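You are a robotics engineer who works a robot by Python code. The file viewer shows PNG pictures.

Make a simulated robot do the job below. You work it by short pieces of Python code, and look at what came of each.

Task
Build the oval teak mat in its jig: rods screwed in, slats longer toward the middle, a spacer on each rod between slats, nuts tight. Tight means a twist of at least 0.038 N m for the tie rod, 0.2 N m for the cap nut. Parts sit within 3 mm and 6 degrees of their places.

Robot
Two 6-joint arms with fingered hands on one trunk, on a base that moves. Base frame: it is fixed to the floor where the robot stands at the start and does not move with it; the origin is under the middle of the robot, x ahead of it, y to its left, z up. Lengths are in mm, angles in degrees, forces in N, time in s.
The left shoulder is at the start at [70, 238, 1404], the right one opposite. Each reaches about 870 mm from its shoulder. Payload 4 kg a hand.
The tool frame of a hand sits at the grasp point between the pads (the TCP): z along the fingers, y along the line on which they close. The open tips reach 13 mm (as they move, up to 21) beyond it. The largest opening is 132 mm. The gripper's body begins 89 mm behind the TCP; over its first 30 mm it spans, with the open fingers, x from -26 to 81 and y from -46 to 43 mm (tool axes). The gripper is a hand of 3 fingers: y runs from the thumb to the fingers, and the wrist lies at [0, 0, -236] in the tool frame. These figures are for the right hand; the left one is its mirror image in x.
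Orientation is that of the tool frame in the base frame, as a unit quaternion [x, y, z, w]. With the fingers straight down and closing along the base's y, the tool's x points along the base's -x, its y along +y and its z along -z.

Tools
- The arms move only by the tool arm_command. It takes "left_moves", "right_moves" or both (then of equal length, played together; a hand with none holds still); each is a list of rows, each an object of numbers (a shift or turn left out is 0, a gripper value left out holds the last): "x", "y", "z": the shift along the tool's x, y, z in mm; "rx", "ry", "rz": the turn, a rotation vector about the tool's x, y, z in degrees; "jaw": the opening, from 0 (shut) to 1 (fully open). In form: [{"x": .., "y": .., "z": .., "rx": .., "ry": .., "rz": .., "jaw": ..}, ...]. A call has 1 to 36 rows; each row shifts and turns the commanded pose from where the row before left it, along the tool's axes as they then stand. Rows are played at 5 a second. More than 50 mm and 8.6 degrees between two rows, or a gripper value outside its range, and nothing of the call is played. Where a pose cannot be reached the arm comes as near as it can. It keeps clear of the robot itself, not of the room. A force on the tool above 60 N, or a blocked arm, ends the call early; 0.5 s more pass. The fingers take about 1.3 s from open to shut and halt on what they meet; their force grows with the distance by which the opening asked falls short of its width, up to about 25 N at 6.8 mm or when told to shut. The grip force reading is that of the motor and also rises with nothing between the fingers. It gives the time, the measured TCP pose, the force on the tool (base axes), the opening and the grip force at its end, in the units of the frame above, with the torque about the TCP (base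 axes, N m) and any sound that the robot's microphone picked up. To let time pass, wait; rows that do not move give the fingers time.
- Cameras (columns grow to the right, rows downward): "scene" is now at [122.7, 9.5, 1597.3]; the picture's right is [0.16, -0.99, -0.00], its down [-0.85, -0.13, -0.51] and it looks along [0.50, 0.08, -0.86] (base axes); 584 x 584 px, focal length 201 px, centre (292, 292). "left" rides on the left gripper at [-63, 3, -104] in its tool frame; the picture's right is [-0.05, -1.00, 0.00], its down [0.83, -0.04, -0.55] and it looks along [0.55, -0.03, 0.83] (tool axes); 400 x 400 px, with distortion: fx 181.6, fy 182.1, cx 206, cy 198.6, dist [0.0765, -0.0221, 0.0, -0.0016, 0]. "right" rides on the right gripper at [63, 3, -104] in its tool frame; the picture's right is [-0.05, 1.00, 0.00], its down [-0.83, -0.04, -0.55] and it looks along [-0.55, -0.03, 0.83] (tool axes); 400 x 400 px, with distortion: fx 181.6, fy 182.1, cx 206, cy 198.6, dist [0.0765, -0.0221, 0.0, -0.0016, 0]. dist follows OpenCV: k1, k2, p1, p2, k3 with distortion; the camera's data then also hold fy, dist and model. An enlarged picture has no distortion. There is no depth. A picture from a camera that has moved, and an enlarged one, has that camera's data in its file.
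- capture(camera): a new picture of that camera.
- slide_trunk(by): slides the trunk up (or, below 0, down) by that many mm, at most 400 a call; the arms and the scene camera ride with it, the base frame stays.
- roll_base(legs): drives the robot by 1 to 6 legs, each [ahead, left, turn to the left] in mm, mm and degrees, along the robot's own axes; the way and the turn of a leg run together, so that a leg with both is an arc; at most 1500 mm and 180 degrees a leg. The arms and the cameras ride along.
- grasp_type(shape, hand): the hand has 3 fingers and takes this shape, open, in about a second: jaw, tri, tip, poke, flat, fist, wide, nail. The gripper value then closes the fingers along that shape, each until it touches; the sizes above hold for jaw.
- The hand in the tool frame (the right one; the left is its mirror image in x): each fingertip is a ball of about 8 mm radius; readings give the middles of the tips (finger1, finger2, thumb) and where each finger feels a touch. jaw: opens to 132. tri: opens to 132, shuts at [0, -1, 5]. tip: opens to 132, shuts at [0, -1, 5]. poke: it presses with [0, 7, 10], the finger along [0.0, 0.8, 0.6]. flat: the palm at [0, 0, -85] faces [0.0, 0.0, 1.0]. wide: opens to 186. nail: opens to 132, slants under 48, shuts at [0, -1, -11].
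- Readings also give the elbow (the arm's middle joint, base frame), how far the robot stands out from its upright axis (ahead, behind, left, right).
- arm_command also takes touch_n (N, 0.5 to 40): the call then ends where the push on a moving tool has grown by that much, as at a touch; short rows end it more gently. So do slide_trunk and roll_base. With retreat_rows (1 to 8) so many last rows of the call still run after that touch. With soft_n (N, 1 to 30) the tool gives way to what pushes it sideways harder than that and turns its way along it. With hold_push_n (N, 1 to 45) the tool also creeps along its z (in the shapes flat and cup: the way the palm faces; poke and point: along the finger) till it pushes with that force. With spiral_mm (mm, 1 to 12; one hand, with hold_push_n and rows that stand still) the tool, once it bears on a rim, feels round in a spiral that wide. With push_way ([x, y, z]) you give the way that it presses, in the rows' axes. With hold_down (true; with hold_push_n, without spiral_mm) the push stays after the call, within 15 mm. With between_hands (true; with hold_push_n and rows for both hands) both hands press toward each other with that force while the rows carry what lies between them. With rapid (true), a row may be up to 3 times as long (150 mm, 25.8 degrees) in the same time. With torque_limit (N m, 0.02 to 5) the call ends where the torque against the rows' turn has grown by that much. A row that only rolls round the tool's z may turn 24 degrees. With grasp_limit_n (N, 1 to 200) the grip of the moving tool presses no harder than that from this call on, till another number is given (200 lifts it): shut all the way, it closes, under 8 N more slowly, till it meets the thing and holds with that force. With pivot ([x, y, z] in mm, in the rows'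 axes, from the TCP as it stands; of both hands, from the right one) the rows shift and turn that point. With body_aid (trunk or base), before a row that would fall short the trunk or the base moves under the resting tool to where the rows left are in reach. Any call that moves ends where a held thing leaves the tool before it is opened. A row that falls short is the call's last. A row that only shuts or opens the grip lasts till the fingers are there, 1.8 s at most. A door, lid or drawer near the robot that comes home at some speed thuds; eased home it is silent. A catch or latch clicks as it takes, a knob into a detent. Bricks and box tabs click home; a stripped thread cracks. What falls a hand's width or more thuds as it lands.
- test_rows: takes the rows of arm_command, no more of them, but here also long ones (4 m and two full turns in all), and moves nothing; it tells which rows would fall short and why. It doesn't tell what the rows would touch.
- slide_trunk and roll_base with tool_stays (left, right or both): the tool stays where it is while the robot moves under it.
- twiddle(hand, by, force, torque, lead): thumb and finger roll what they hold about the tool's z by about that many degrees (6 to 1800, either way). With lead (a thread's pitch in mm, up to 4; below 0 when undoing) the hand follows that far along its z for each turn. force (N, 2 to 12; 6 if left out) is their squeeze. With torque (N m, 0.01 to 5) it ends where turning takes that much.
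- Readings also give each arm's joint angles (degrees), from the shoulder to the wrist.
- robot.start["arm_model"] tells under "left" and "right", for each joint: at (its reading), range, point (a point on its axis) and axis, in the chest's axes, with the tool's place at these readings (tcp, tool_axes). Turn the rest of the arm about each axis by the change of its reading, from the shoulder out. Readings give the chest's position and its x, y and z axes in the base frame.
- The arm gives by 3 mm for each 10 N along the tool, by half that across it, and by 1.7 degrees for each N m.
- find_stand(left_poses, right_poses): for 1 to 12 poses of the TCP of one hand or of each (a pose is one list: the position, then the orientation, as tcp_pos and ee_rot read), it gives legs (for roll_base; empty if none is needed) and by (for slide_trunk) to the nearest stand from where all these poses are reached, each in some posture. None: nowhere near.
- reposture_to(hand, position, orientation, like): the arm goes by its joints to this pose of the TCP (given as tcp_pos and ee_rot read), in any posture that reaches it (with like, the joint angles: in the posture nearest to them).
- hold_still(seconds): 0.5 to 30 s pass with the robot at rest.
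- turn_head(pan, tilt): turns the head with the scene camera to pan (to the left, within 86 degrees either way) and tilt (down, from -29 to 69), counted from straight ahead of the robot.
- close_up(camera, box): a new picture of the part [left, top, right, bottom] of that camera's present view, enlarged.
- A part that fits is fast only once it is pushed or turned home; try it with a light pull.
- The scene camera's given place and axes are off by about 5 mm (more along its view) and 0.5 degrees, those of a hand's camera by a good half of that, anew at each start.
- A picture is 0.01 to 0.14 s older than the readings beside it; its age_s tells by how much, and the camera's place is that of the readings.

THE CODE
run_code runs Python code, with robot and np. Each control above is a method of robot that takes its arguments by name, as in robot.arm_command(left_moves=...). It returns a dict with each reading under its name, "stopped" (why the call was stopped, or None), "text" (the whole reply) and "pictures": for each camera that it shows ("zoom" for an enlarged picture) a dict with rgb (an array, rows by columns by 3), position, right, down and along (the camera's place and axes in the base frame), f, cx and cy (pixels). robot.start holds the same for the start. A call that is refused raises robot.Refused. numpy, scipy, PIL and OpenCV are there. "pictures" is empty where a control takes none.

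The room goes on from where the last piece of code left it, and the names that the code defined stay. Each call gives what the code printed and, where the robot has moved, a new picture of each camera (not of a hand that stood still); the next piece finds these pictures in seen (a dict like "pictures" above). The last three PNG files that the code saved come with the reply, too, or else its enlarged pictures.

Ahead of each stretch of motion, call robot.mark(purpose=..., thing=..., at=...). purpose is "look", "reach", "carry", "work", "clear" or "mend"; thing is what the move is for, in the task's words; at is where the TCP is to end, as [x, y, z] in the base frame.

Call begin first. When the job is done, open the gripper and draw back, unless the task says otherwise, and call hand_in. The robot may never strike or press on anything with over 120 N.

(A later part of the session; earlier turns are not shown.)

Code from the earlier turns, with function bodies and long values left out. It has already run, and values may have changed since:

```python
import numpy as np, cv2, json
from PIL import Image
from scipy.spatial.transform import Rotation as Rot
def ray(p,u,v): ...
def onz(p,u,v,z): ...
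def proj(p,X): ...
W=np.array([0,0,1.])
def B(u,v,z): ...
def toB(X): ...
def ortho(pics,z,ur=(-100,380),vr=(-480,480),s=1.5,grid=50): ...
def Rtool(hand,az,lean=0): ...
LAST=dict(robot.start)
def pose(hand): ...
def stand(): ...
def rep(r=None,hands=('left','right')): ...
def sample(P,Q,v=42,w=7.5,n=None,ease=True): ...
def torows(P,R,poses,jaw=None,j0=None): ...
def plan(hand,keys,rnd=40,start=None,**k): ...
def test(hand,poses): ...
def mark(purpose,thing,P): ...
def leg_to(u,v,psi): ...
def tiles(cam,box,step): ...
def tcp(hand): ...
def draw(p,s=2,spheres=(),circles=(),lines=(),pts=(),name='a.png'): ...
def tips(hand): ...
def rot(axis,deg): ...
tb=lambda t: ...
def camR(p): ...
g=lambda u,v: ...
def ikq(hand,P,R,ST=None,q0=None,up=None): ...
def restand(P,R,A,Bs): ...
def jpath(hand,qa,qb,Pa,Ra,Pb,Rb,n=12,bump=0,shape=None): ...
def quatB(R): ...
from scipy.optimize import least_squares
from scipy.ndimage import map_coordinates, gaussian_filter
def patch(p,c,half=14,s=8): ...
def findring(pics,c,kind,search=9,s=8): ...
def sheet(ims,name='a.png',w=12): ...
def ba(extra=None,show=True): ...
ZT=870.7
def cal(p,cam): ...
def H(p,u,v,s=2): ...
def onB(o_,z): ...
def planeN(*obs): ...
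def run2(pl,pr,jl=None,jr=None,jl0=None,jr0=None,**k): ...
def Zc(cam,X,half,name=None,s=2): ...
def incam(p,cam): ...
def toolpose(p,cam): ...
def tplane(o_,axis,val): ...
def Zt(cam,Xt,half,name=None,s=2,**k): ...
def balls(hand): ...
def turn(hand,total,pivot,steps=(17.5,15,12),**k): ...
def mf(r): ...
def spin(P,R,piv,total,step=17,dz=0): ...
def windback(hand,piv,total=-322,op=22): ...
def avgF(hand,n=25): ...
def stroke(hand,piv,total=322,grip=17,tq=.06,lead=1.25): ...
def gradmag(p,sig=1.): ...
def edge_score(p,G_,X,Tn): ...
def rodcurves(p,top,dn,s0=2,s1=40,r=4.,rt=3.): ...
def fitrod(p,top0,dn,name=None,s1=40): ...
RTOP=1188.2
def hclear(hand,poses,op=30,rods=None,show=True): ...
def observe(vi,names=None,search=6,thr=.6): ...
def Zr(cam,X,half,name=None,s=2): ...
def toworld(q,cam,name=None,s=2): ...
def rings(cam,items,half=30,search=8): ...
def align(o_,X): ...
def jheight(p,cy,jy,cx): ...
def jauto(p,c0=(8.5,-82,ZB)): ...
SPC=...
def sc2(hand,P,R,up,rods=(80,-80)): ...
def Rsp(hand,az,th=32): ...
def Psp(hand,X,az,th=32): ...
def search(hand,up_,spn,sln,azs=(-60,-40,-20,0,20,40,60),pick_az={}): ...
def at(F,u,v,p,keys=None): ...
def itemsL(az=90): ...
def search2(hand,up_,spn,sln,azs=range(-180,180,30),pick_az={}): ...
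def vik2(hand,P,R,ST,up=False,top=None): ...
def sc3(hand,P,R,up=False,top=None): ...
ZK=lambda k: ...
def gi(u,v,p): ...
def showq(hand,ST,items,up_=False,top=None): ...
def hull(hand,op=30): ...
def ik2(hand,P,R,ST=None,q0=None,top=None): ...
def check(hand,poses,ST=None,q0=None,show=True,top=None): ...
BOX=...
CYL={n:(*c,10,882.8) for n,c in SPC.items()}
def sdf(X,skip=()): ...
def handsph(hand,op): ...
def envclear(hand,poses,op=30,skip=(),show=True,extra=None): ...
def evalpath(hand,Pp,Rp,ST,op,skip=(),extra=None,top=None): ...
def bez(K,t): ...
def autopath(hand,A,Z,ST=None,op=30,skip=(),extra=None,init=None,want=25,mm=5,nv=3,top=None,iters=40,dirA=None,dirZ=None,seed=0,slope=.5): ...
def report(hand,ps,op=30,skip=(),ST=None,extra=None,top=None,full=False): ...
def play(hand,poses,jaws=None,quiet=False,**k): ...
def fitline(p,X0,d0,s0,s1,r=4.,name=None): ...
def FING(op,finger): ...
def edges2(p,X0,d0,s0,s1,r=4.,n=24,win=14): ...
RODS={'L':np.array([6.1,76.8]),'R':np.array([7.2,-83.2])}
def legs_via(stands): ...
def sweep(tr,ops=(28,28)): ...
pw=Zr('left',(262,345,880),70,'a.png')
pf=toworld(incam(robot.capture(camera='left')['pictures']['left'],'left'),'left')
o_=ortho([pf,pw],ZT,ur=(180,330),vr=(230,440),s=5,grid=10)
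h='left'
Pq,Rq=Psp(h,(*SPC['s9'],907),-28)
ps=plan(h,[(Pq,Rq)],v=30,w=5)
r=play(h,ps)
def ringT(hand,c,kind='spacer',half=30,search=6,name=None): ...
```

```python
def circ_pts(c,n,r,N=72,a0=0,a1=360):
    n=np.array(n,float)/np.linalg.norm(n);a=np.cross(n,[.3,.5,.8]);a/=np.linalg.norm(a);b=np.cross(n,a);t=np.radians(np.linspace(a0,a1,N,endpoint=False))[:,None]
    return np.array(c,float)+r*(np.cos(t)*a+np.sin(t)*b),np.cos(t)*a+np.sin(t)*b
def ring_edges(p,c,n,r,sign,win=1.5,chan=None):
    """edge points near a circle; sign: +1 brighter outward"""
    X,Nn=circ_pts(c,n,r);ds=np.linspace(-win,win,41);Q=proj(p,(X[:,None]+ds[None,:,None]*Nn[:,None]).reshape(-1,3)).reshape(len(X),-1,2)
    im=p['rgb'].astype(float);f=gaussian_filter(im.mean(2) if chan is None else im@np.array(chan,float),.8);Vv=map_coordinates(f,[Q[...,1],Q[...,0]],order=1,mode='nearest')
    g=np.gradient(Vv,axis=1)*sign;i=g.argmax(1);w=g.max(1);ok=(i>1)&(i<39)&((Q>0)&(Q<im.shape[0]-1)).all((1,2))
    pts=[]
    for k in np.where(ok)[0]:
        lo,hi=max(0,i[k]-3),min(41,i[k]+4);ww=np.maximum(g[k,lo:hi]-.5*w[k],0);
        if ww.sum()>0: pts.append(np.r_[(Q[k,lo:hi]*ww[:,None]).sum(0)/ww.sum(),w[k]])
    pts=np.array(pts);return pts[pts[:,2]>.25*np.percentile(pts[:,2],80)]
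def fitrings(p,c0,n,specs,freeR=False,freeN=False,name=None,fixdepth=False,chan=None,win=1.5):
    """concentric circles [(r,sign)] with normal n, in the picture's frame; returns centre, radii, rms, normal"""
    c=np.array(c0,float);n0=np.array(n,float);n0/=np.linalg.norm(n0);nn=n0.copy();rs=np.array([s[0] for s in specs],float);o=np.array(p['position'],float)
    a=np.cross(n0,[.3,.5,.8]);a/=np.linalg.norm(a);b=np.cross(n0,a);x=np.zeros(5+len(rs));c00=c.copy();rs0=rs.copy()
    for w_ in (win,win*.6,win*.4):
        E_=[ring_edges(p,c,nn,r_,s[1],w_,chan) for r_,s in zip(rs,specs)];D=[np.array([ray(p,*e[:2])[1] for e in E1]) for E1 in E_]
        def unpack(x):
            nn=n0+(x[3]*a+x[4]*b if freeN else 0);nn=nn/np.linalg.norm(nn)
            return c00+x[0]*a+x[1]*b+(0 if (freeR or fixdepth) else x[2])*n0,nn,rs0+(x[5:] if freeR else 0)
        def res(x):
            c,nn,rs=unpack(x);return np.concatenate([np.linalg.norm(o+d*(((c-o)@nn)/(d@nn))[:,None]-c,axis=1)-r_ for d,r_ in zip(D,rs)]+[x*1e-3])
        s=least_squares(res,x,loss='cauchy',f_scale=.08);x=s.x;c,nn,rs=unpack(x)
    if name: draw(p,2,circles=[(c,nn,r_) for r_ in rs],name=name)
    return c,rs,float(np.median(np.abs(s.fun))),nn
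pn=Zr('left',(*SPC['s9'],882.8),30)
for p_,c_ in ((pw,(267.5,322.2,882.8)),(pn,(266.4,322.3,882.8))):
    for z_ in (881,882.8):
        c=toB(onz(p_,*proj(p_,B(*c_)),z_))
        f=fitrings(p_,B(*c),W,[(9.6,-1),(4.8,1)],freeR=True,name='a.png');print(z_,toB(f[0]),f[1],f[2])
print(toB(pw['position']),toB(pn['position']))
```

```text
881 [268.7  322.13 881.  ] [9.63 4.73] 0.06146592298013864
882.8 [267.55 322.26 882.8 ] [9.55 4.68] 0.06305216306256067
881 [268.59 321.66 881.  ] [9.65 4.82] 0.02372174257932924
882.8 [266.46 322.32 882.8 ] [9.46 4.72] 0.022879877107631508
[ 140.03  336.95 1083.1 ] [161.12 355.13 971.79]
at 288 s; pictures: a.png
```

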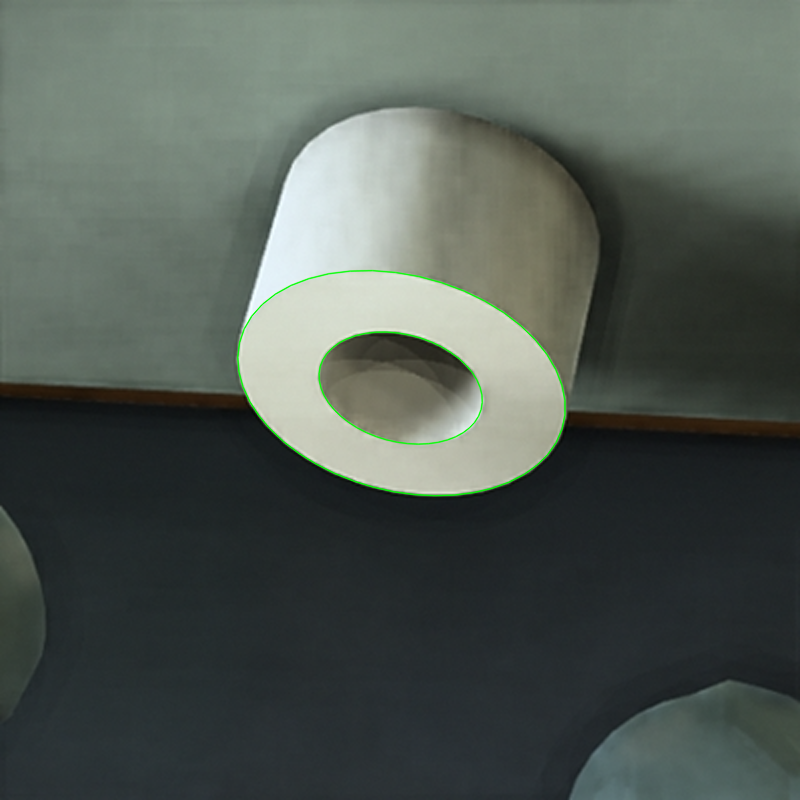

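```python
PIN={'right':np.array([6.2,.2,4.5]),'left':np.array([-6.2,.2,4.5])}
def spacer_at(hand,c,half=30,name=None,win=1.5):
    """top centre of a standing spacer, bench frame, placed by the tool reading"""
    p=Zr(hand,c,half);r=findring([p],np.array(c,float),'spacer',5);f=fitrings(p,B(*r[0]),W,[(9.6,-1),(4.8,1)],name=name,win=win);return toB(f[0]),f[2]
c,e=spacer_at(h,(*SPC['s9'],882.8));print(c,e)
P,R=pose(h);Pg=c+np.array([0,0,-2.9])-R@PIN[h];d=Pg-P;print(d)
mark('reach','spacer',Pg)
ps=[(P+np.r_[d[:2]*min(1,2*t),d[2]*t],R) for t in (.2,.45,.68,.84,.94,1)]
r=play(h,ps,touch_n=3)
q=Zt(h,PIN[h],45,'a.png',spheres=balls(h))
P,R=pose(h);upT=R.T@W
f=fitrings(q,PIN[h]+upT*2.9,upT,[(9.6,-1),(4.8,1)],name='b.png',win=2.5);print(f,R@(f[0]-PIN[h]))
```

```text
[268.07 321.83 881.44] 0.02199097956195173
[  1.61  -0.61 -27.47]
stopped: stopped in row 6 (left hand): the force on the tool changed by as much as was asked; the commanded pose now lies on the row's line, as far along as the tool got | t 289.7
left joints allow a turn about the tool's z of: [90.0, -250.0] stops so far: 1 stopped in row 6 (left hand): the force on the tool changed by as much as was asked; the commanded pose now lies on the row's line, as far along as the tool got
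left P [271.69 322.42 891.4 ] z [ 0.47 -0.25 -0.85] x [ 0.86 -0.09  0.5 ] F [-0.3   0.33  1.2 ] M [0.03 0.01 0.02] open 27.4 grip 0.1 q [17.3, 50.2, 0.0, 43.3, 52.4, -44.1, -77.1]
stand [-624.72  369.11  -58.69 1373.4 ]
(array([-5.79, -0.39, -0.72]), array([9.6, 4.8]), 0.33316410353179515, array([ 0.5 ,  0.17, -0.85])) [-1.97  1.83  4.53]
at 290 s; pictures: scene, left, a.png, b.png
```

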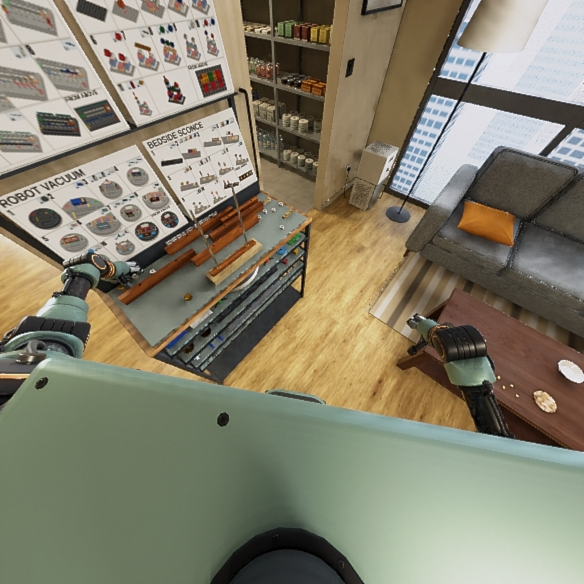

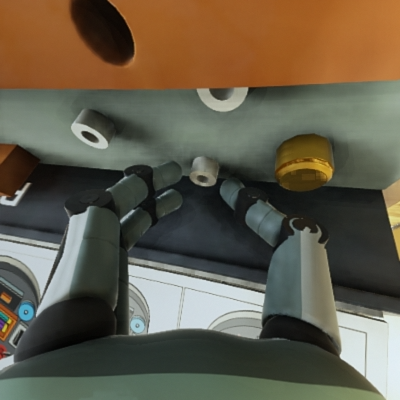

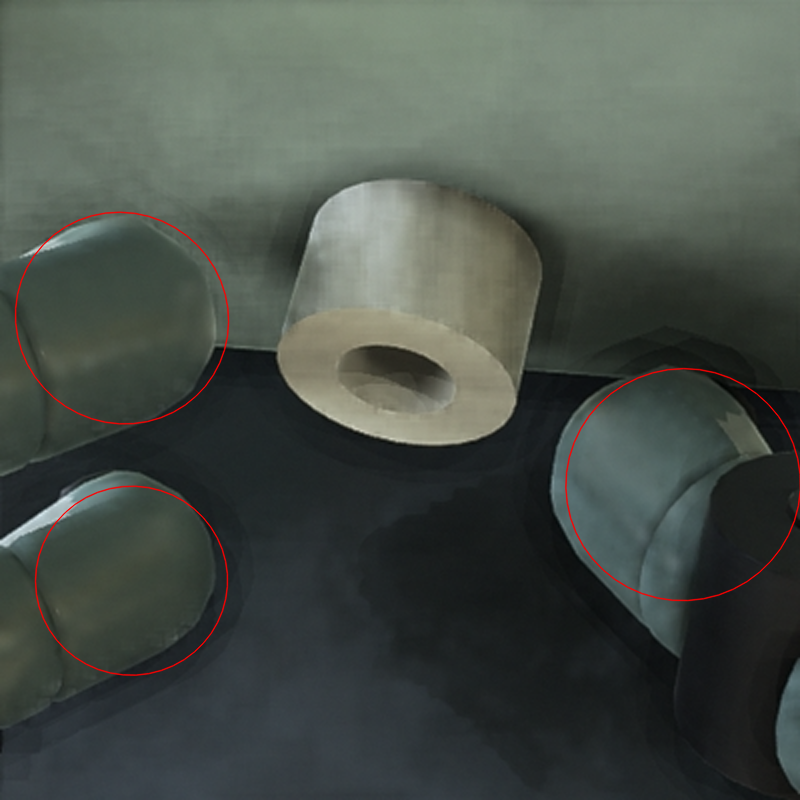

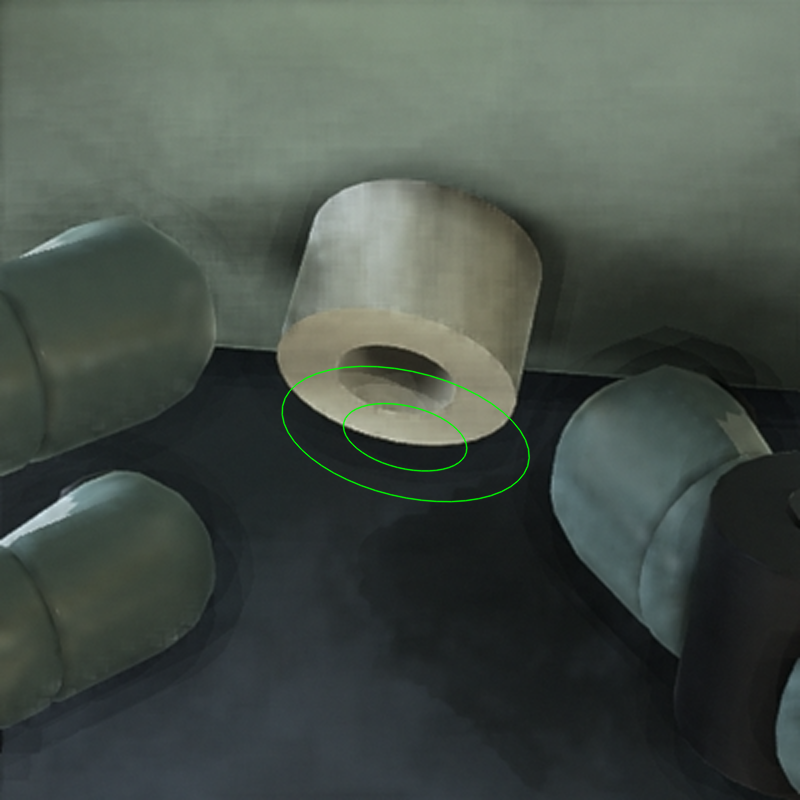

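```python
print(LAST.get('left_touch'),r.get('left_touch'),LAST['left_fingertips'])
def ring_guess(p,px,py,n,z0,s=2):
    o,d=ray(*H(p,px,py,s));return o+d*((np.array(z0)-o)@n)/(d@n)
g=ring_guess(q,397,377,upT,PIN[h]-upT*2)
f=fitrings(q,g,upT,[(9.6,-1),(4.8,1)],name='b.png',win=1.5);print(f,R@(f[0]-PIN[h]),P+R@f[0])
for c_,rr in balls(h): print(P+R@c_,rr)
envclear(h,[(P,R)],28,skip=('s9',))
zz=Zc('scene',(255,335,900),16,'a.png',2)
```

```text
[None, None, [-4.6, -25.2, 14.0]] [None, None, [-4.6, -25.2, 14.0]] [[-12.1, 21.5, 4.5], [12.2, 21.9, 4.5], [0.0, -23.1, 4.0]]
(array([-7.3 ,  0.46,  5.75]), array([9.6, 4.8]), 0.04393560336326985, array([ 0.5 ,  0.17, -0.85])) [-0.42 -0.46 -1.56] [268.01 321.21 882.94]
[259.04 301.67 885.2 ] 8
[279.86 299.07 897.46] 8
[278.23 343.7  884.05] 9.4
  clear [('strip', (4.0, 11, 0)), ('n1', (7.9, 33, 0)), ('E', (20.2, 0, 0)), ('s8', (21.7, 23, 0))]
at 290 s; pictures: b.png, a.png
```

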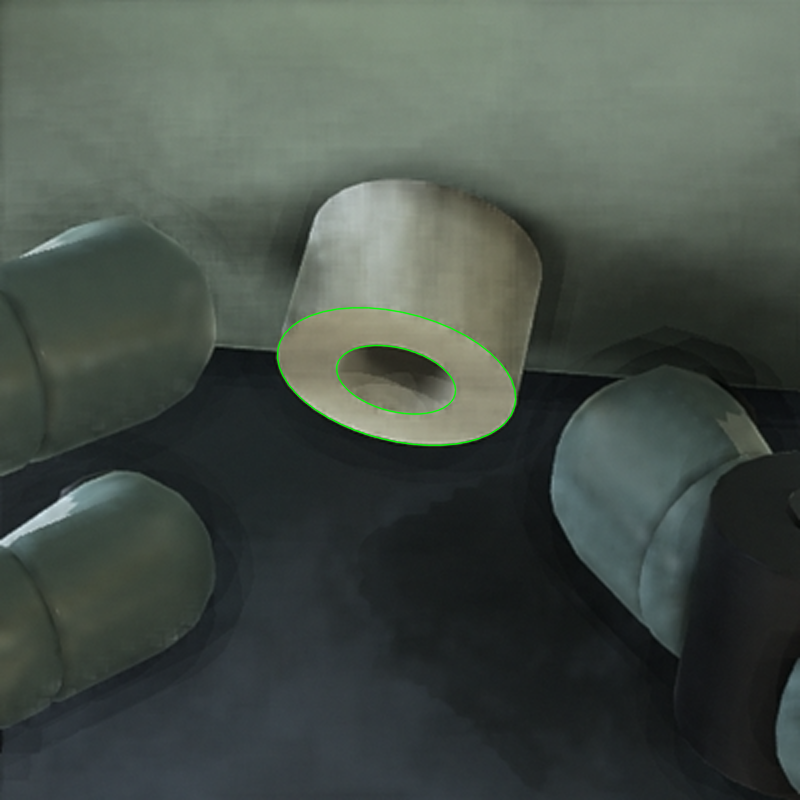

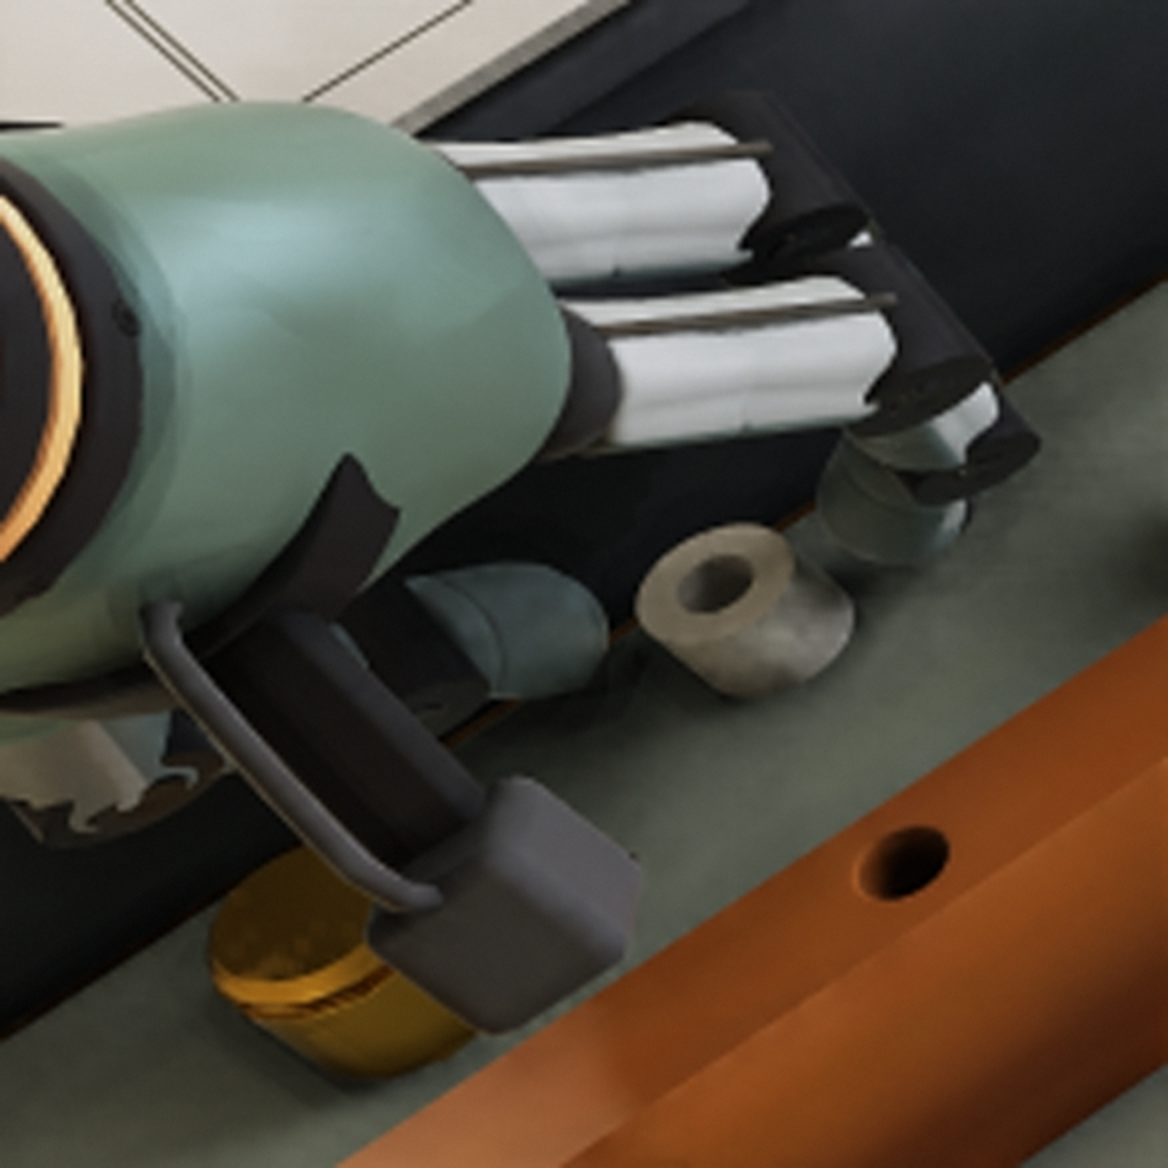

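```python
P,R=pose(h);dv=np.array([np.cos(np.radians(-28)),np.sin(np.radians(-28)),0]);Q=rot(dv,3.5);nail=P+R@np.array([-4.6,-25.2,14])
R2=Q@R;P2=nail+Q@(P-nail)+np.array([0,0,-.8])
mark('reach','spacer',P2)
rows=torows(P,R,[(P2,R2),(P2-W*.6,R2)]);rows[1]['jaw']=9/132
r=robot.arm_command(left_moves=rows,grasp_limit_n=6);rep(r,(h,));print(r.get('left_touch'),LAST['left_fingertips'])
q=Zt(h,PIN[h],45,'a.png',spheres=balls(h))
P,R=pose(h);upT=R.T@W
f=fitrings(q,f[0]+upT*1.5,upT,[(9.6,-1),(4.8,1)],name='b.png',win=2,freeN=True);print(f,R@(f[0]-PIN[h]),R@f[3])
```

```text
stopped: None | t 291.1
left joints allow a turn about the tool's z of: [100.0, -240.0] stops so far: 1
left P [270.42 318.94 891.  ] z [ 0.49 -0.21 -0.85] x [ 0.85 -0.12  0.52] F [-2.13 -2.38  5.3 ] M [-0.13  0.13 -0.03] open 11.6 grip 6.0 q [17.1, 49.3, 0.0, 45.2, 46.1, -44.6, -73.4]
stand [-624.72  369.11  -58.69 1374.1 ]
[[-14.7, 14.7, 12.3], None, [-4.3, -2.4, 2.1]] [[-12.3, 17.8, 5.1], [12.3, 9.2, 3.1], [1.1, -9.4, 1.1]]
(array([-9.01,  4.32,  3.35]), array([9.6, 4.8]), 0.04219677321172721, array([ 0.44,  0.24, -0.87])) [-3.8  -3.44  0.02] [-0.1  -0.1   0.99]
at 291 s; pictures: scene, left, a.png, b.png
```

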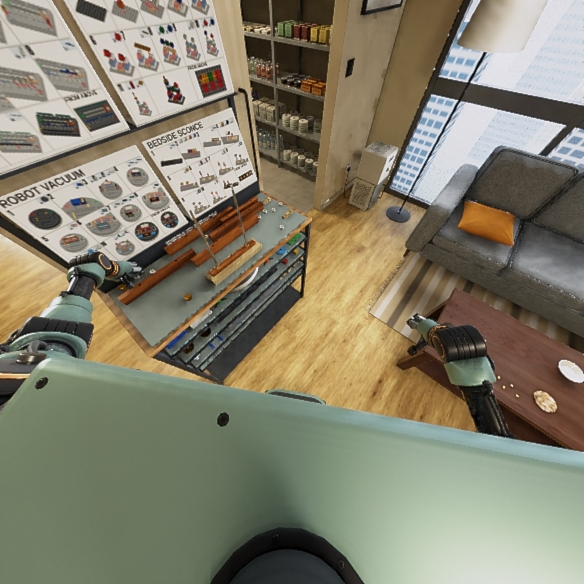

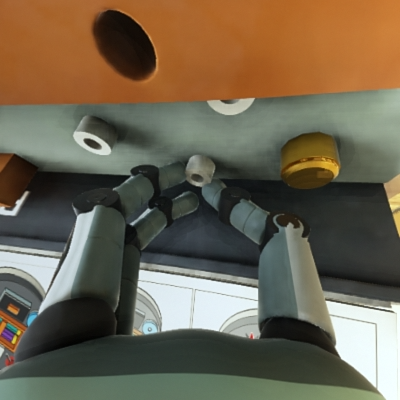

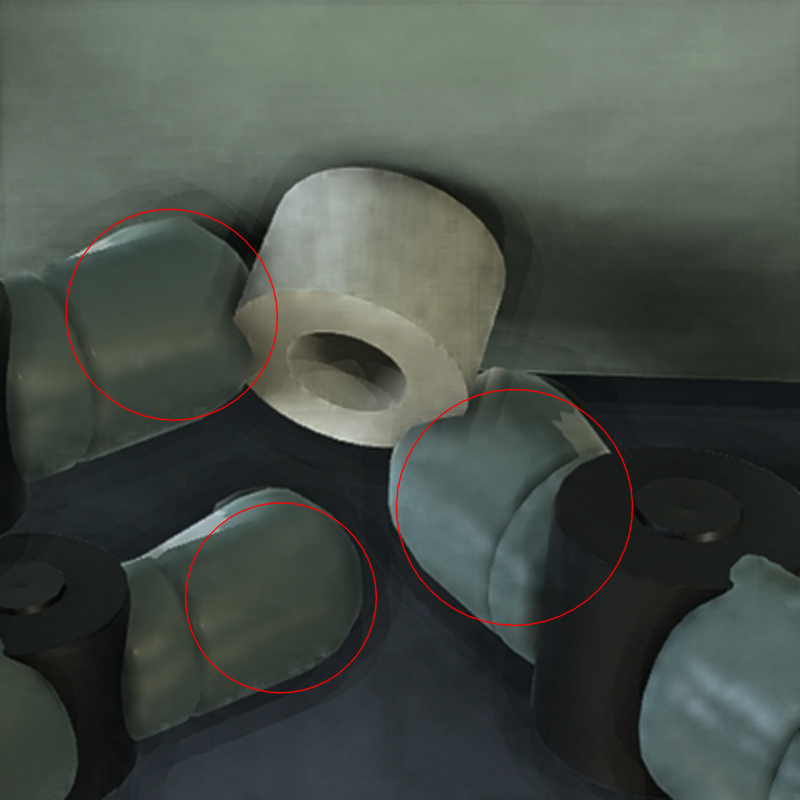

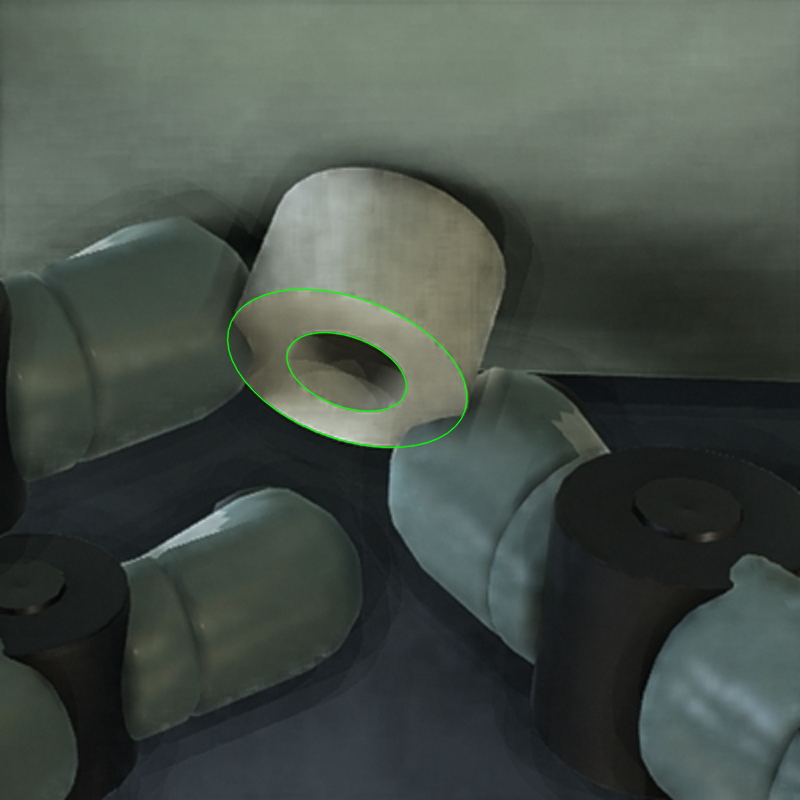

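```python
P,R=pose(h);mark('carry','spacer',(6,77,1215))
r=play(h,[(P+W*z_,R) for z_ in (1.5,3.5,6.5)]);print(r.get('left_touch'),LAST['left_fingertips'])
q=Zt(h,PIN[h],45,'a.png',spheres=balls(h))
P,R=pose(h);upT=R.T@W
try:
    f=fitrings(q,f[0]+np.array([.5,-2,0]),f[3],[(9.6,-1),(4.8,1)],name='b.png',win=2.5,freeN=True);print(f,R@(f[0]-PIN[h]),R@f[3])
except Exception as e: print(e)
```

```text
stopped: None | t 292.8
left joints allow a turn about the tool's z of: [100.0, -240.0] stops so far: 1
left P [270.95 321.1  893.5 ] z [ 0.49 -0.2  -0.85] x [ 0.85 -0.12  0.52] F [ 0.15 -0.17 -0.3 ] M [0.   0.01 0.02] open 8.6 grip 1.1 q [16.7, 49.7, 0.0, 46.3, 45.5, -45.3, -72.4]
stand [-624.72  369.11  -58.69 1373.3 ]
[[-11.9, 8.7, 3.8], None, [-4.5, -5.7, 4.0]] [[-12.1, 16.6, 6.1], [12.1, 11.5, 5.2], [-0.4, -11.8, 4.4]]
(array([-9.41,  1.61,  4.11]), array([9.6, 4.8]), 0.03414152136094728, array([ 0.51,  0.13, -0.85])) [-3.2  -0.9  -1.18] [-0.01 -0.02  1.  ]
at 293 s; pictures: scene, left, a.png, b.png
```

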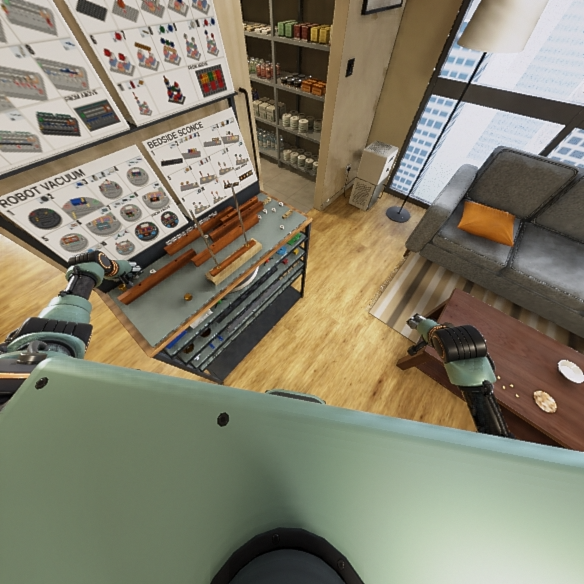

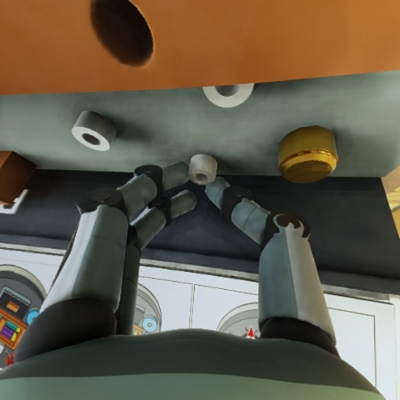

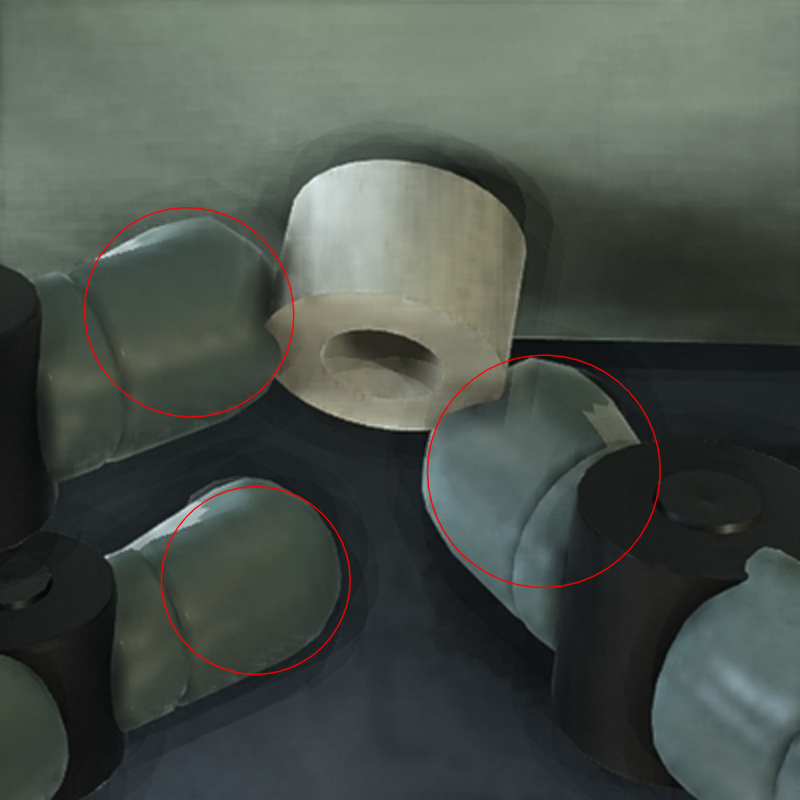

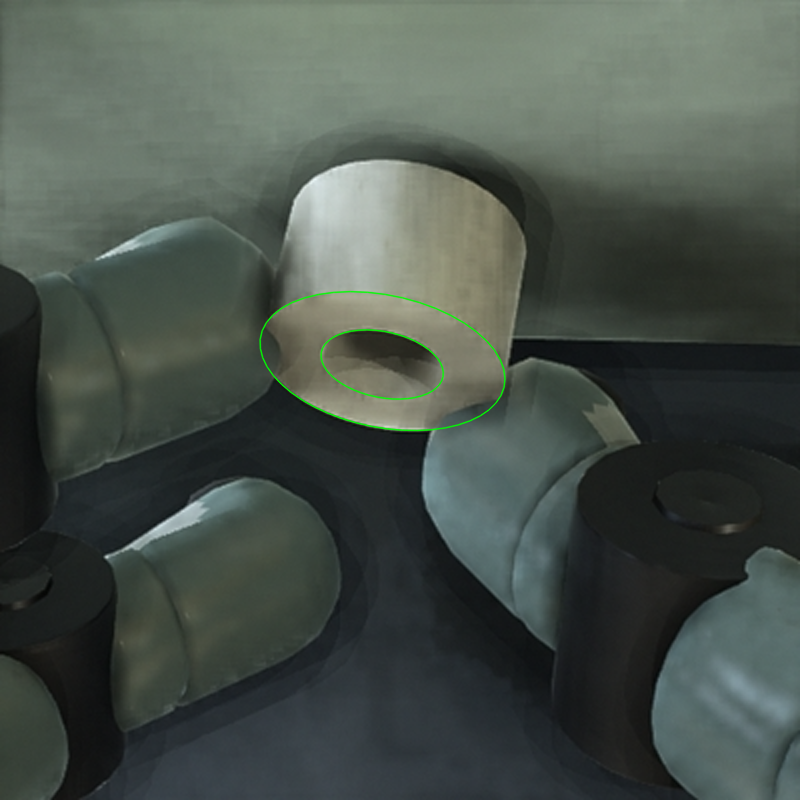

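```python
HELD={}
def held(hand,g=None,n=None,win=2.,name='b.png'):
    q=Zt(hand,PIN[hand],45);P,R=pose(hand)
    if g is None: g,n=HELD[hand]
    f=fitrings(q,g,n,[(9.6,-1),(4.8,1)],name=name,win=win,freeN=True);HELD[hand]=(f[0],f[3]);print('held',f[0],f[3].round(3),'rms %.3f'%f[2],'axis in bench',(R@f[3]).round(3));return f[0],f[3]
HELD[h]=(f[0],f[3]);held(h)
def spose(hand,X,az):
    """tool pose that puts the held spacer's top centre at X, upright"""
    c,n=HELD[hand];R=Rsp(hand,az);a=np.cross(R@n,W);R=Rot.from_rotvec(a/np.linalg.norm(a)*np.arcsin(np.linalg.norm(a))).as_matrix()@R
    return np.array(X,float)-R@c,R
def sextra(hand):
    c,n=HELD[hand];return np.array([c-n*6]),np.array([11.3])
for az in (-75,-65,-55,-45):
    print(az,[np.round(ik2(h,*spose(h,(*RODS['L'],z_),az))[1:]) for z_ in (1225,1190,1050,928)],envclear(h,[spose(h,(*RODS['L'],z_),az) for z_ in (1190,1100,1000,928)],17,show=False)[:3])
```

```text
held [-9.43  1.61  4.08] [ 0.51  0.13 -0.85] rms 0.043 axis in bench [-0.01 -0.01  1.  ]
-75 [array([  7., 211.]), array([ 13., 190.]), array([ 20., 116.]), array([ 25., 107.])] [('rodL', (2.8, 20, 1)), ('base', (5.5, 20, 3)), ('jig', (20.7, 20, 3))]
-65 [array([  4., 208.]), array([ 10., 188.]), array([ 22., 115.]), array([ 26., 108.])] [('rodL', (2.8, 20, 1)), ('base', (5.2, 20, 3)), ('jig', (20.7, 20, 3))]
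-55 [array([  0., 203.]), array([  5., 185.]), array([ 24., 114.]), array([ 28., 108.])] [('rodL', (2.8, 20, 1)), ('base', (5.0, 20, 3)), ('jig', (20.7, 20, 3))]
-45 [array([ -4., 196.]), array([  1., 180.]), array([ 22., 112.]), array([ 29., 107.])] [('rodL', (2.8, 20, 1)), ('base', (4.9, 20, 3)), ('jig', (20.7, 20, 3))]
at 293 s; pictures: b.png
```

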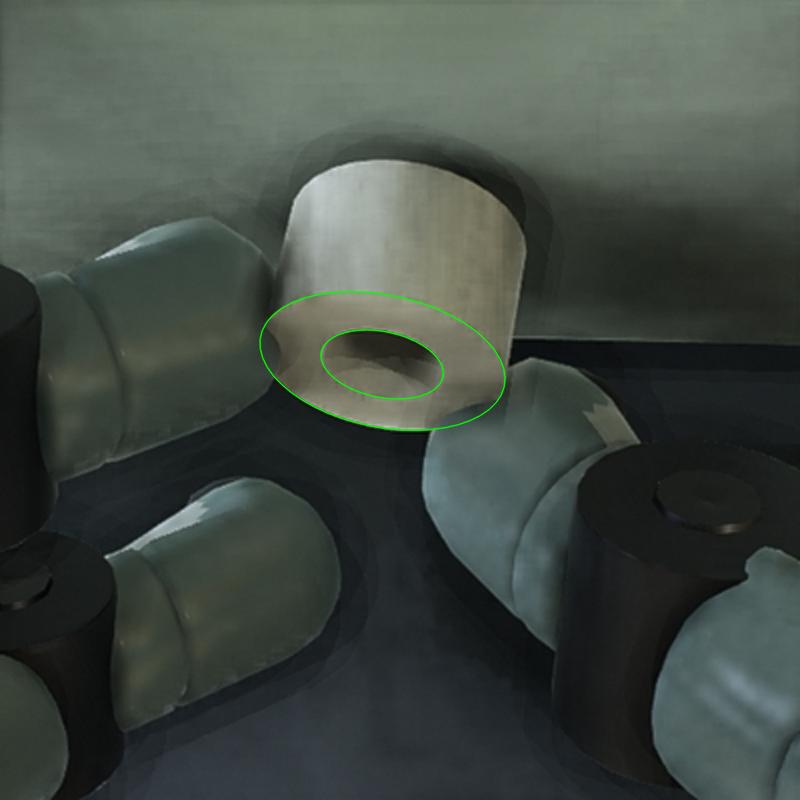

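```python
del CYL['s9']
P,R=pose(h);Z_=spose(h,(*RODS['L'],1218),-68)
ps=sample(*autopath(h,(P,R),Z_,op=17,extra=sextra(h),dirA=(-10,0,90),dirZ=(0,25,25),nv=2,iters=25,mm=4))
report(h,ps,17,extra=sextra(h),full=True);test(h,ps)
```

```text
[[ 266  318  913   17   51   49   47  -49  -74   14  171    9]
 [ 247  302  944   13   55   59   50  -56  -71   13  204   26]
 [ 225  281  971   10   58   68   52  -61  -67   11  231   45]
 [ 203  259  997    9   60   75   53  -65  -65   10  234   62]
 [ 182  237 1024    9   61   81   54  -69  -63    9  219   89]
 [ 163  216 1053   11   62   86   55  -73  -61    9  207  117]
 [ 144  195 1082   13   61   91   55  -78  -61    9  200  119]
 [ 126  176 1112   17   60   94   55  -83  -61   10  197   93]
 [ 108  157 1143   22   58   97   54  -89  -62   11  199   69]
 [  89  139 1174   27   55   99   53  -95  -63   12  205   51]
 [  67  121 1203   33   51  102   52 -101  -64   14  213   37]
 [  41  102 1227   37   47  105   50 -106  -66    9  221   30]
 [  18   84 1233   38   42  107   47 -109  -67    6  215   20]
 [  12   74 1226   38   40  107   45 -109  -68    6  205   12]]
14 rows; margin 6.2 (row 12), arm 171, hand 9 (row 0), jump 10 end q [  38.   40.    0.  107.   45. -109.  -68.]
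every row is in reach
left fingertips at the last pose, as now bent (base frame): [[420.0, 42.0, 1218.0], [441.0, 38.0, 1230.0], [443.0, 62.0, 1222.0]]
at 293 s; pictures: scene
```

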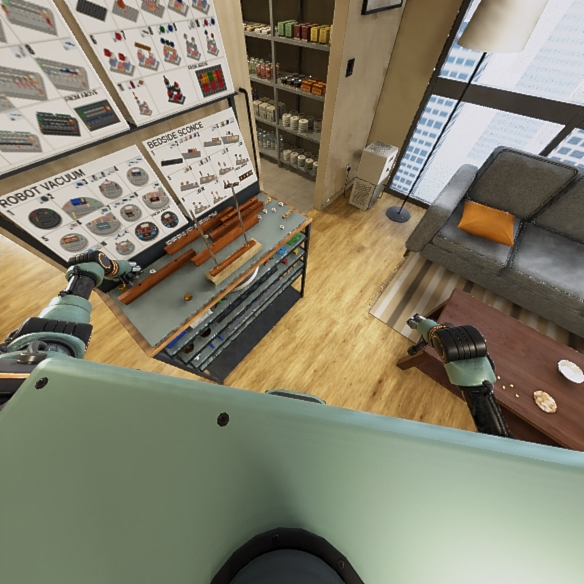

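```python
mark('carry','spacer',Z_[0])
r=play(h,ps);print(r.get('left_touch'))
c,n=held(h)
P,R=pose(h);g=R.T@(np.array([*RODS['L'],RTOP])-P);print(g)
q=Zt(h,(g+c)/2,40,'a.png',pts=[g])
zz=Zc('scene',(*RODS['L'],1200),18,'c.png',1)
```

```text
stopped: None | t 296.7
left joints allow a turn about the tool's z of: [100.0, -240.0] stops so far: 1
left P [   9.7    74.71 1227.  ] z [ 0.23 -0.47 -0.85] x [ 0.58 -0.63  0.51] F [ 0.13  0.06 -0.6 ] M [ 0.01 -0.    0.02] open 7.8 grip 0.2 q [37.4, 40.6, 0.0, 108.5, 46.0, -109.0, -66.6]
stand [-624.72  369.11  -58.69 1373.1 ]
[[-11.7, 9.3, 5.2], None, [-4.9, -6.1, 4.3]]
held [-9.56  1.66  4.64] [ 0.48  0.15 -0.86] rms 0.045 axis in bench [-0.04  0.01  1.  ]
[-23.21  -3.44  31.18]
at 297 s; pictures: scene, left, b.png, a.png, c.png
```

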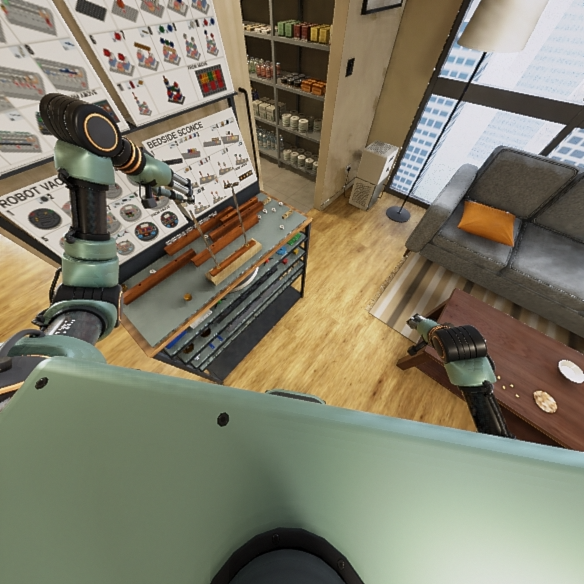

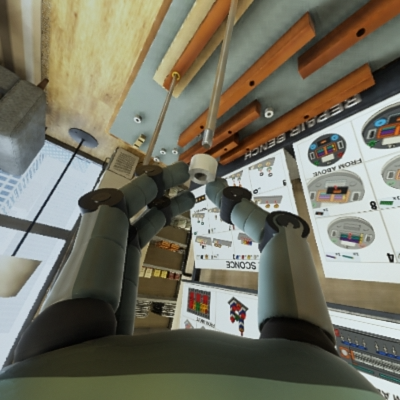

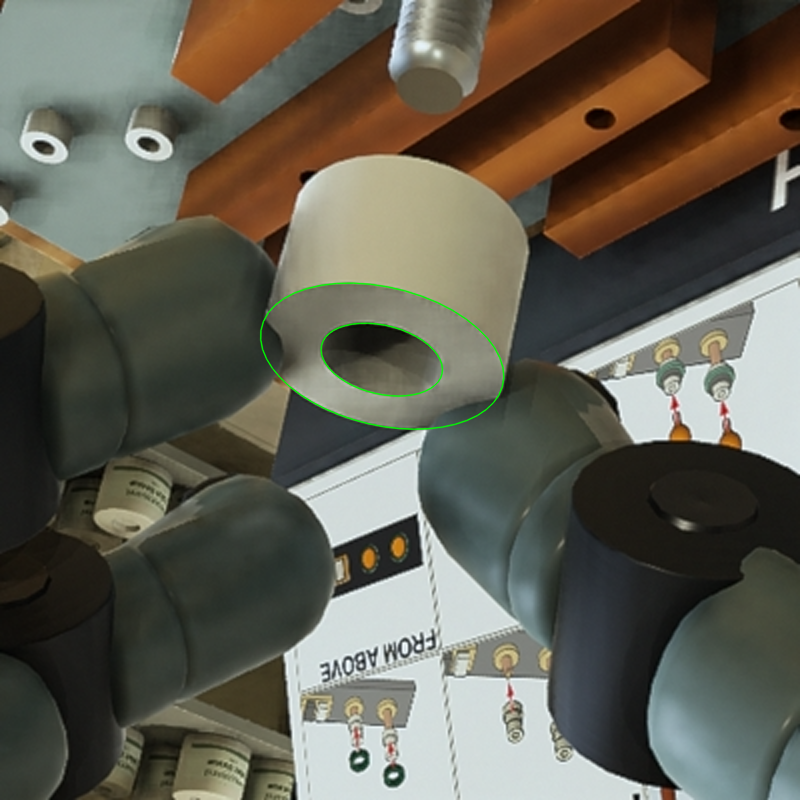

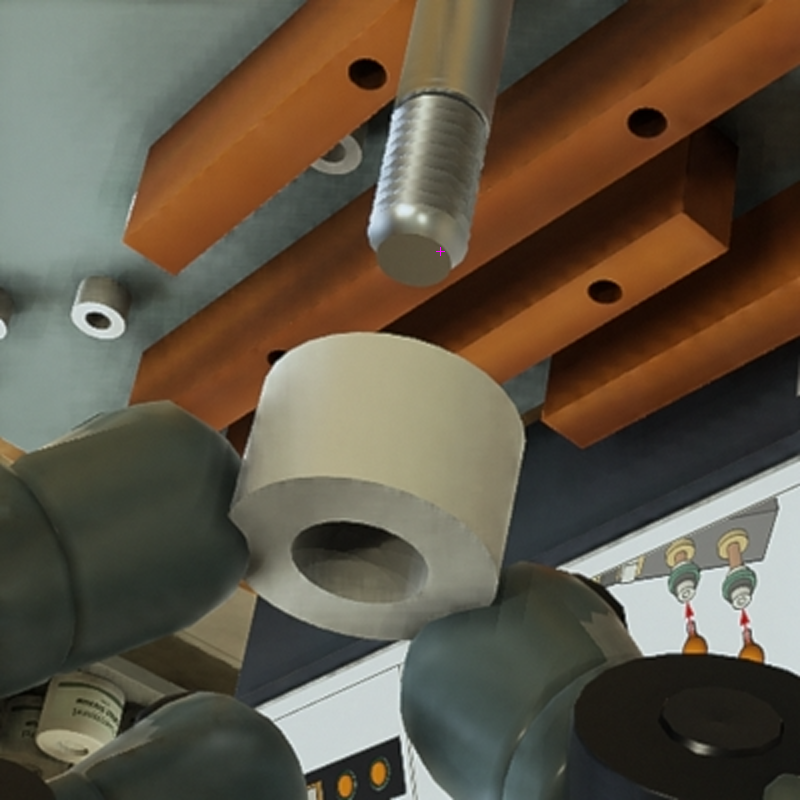

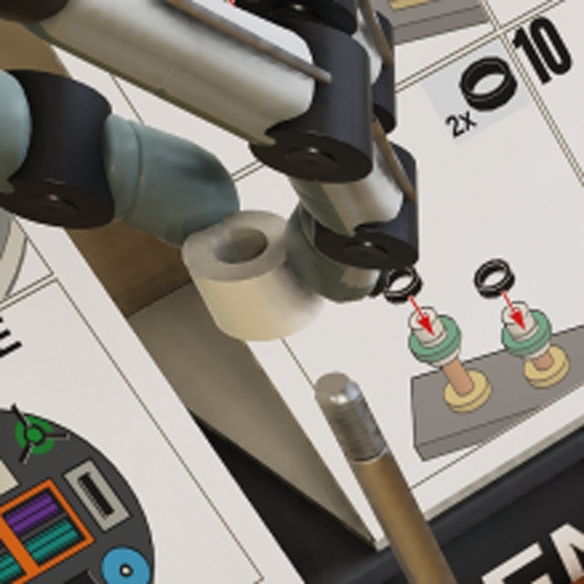

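```python
def rodT(hand,g,name=None):
    """rod's top in the tool frame: axis from the shaft's edges, end from the top face"""
    P,R=pose(hand);dn=-(R.T@W);q=Zt(hand,g+dn*14,32)
    G_=gradmag(q,1.5);o=q['position'];w=g-o;w/=np.linalg.norm(w);a=np.cross(w,dn);a/=np.linalg.norm(a);b=np.cross(w,a)
    sc=[(edge_score(q,G_,*rodcurves(q,g+x*a+y*b,dn,2,30)),x,y) for x in np.arange(-6,6.1,.3) for y in np.arange(-5,5.1,.5)];_,x,y=max(sc);g=g+x*a+y*b
    t1=fitrod(q,g,dn,name,s1=30)
    X,dd,_=edges2(q,t1,dn,17,45,win=5);X2,dd2,_=edges2(q,t1,dn,2,13,win=5)
    def hit(X,dd):
        w=t1-o;w/=np.linalg.norm(w);s=np.linalg.lstsq(np.c_[w,-dd],X-o,rcond=None)[0];return X+dd*s[1]
    return t1,hit(X,dn),hit(X2,dn),dd
t1,t2,t3,dd=rodT(h,g,'a.png');P,R=pose(h);c,n=HELD[h]
bot=c-n*12;print('dir',R@dd)
for t_ in (t1,t2,t3): print(P+R@t_,'offset from the spacer bottom',R@(t_-bot))
o,d=q['position'],t1-q['position'];th=o+d*(RTOP-(P+R@o)[2])/(R@d)[2];print('by height',P+R@th,R@(th-bot))
def scene_cross(zz,pa,pb,za,zb):
    a=onB(H(zz,*pa,1),za);b=onB(H(zz,*pb,1),zb);w=(a-toB(zz['position']))[:2];w/=np.linalg.norm(w);nn=np.array([-w[1],w[0]]);return nn,(b-a)[:2]@nn,a,b
sc_=scene_cross(zz,(238,243),(334,383),(P+R@c)[2],RTOP);print(sc_)
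for t_ in (t1,t2,t3,th): print('cross by hand cam',(R@(t_-c))[:2]@sc_[0])
```

```text
dir [ 0.02 -0.04 -1.  ]
[   5.69   74.07 1187.79] offset from the spacer bottom [  1.31  -3.39 -18.61]
[   5.07   74.96 1188.74] offset from the spacer bottom [  0.7   -2.49 -17.66]
[   6.18   73.32 1187.01] offset from the spacer bottom [  1.8   -4.14 -19.39]
by height [   5.44   74.46 1188.2 ] [  1.06  -2.99 -18.2 ]
(array([0.32, 0.95]), np.float64(-3.8383257720963453), array([   4.29,   80.24, 1218.39]), array([   4.09,   76.25, 1188.2 ]))
cross by hand cam -2.7343914247022
cross by hand cam -2.0874344983790087
cross by hand cam -3.286580239308953
cross by hand cam -2.445003589459679
at 297 s; pictures: a.png
```

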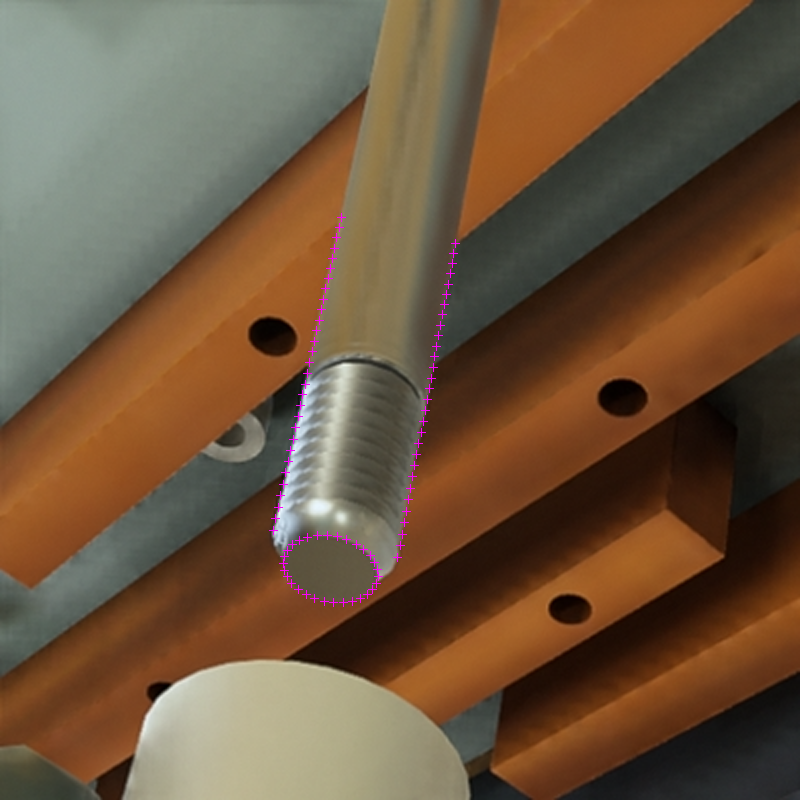

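```python
P,R=pose(h);d=np.array([1.6,-3.8,0])
ps=[(P+d*a-W*z_,R) for a,z_ in ((.6,3),(1,8),(1,13),(1,17),(1,20),(1,23),(1,27),(1,32))]
mark('work','spacer',ps[-1][0])
r=play(h,ps,touch_n=1.5);print(r.get('left_touch'))
c,n=held(h)
zz=Zc('scene',(*RODS['L'],1190),18,'c.png',1)
```

```text
stopped: None | t 298.7
left joints allow a turn about the tool's z of: [100.0, -240.0] stops so far: 1
left P [  11.43   69.6  1195.4 ] z [ 0.23 -0.47 -0.85] x [ 0.58 -0.63  0.51] F [-0.02 -0.32 -0.8 ] M [-0.    0.02  0.02] open 7.6 grip 0.6 q [33.0, 39.9, 0.0, 108.0, 44.2, -104.4, -67.6]
stand [-624.72  369.11  -58.69 1373.1 ]
[[-11.7, 9.1, 4.7], None, [-5.5, -6.1, 3.5]]
held [-10.05   1.32   3.93] [ 0.49  0.14 -0.86] rms 0.037 axis in bench [-0.02  0.01  1.  ]
at 299 s; pictures: scene, left, b.png, c.png
```

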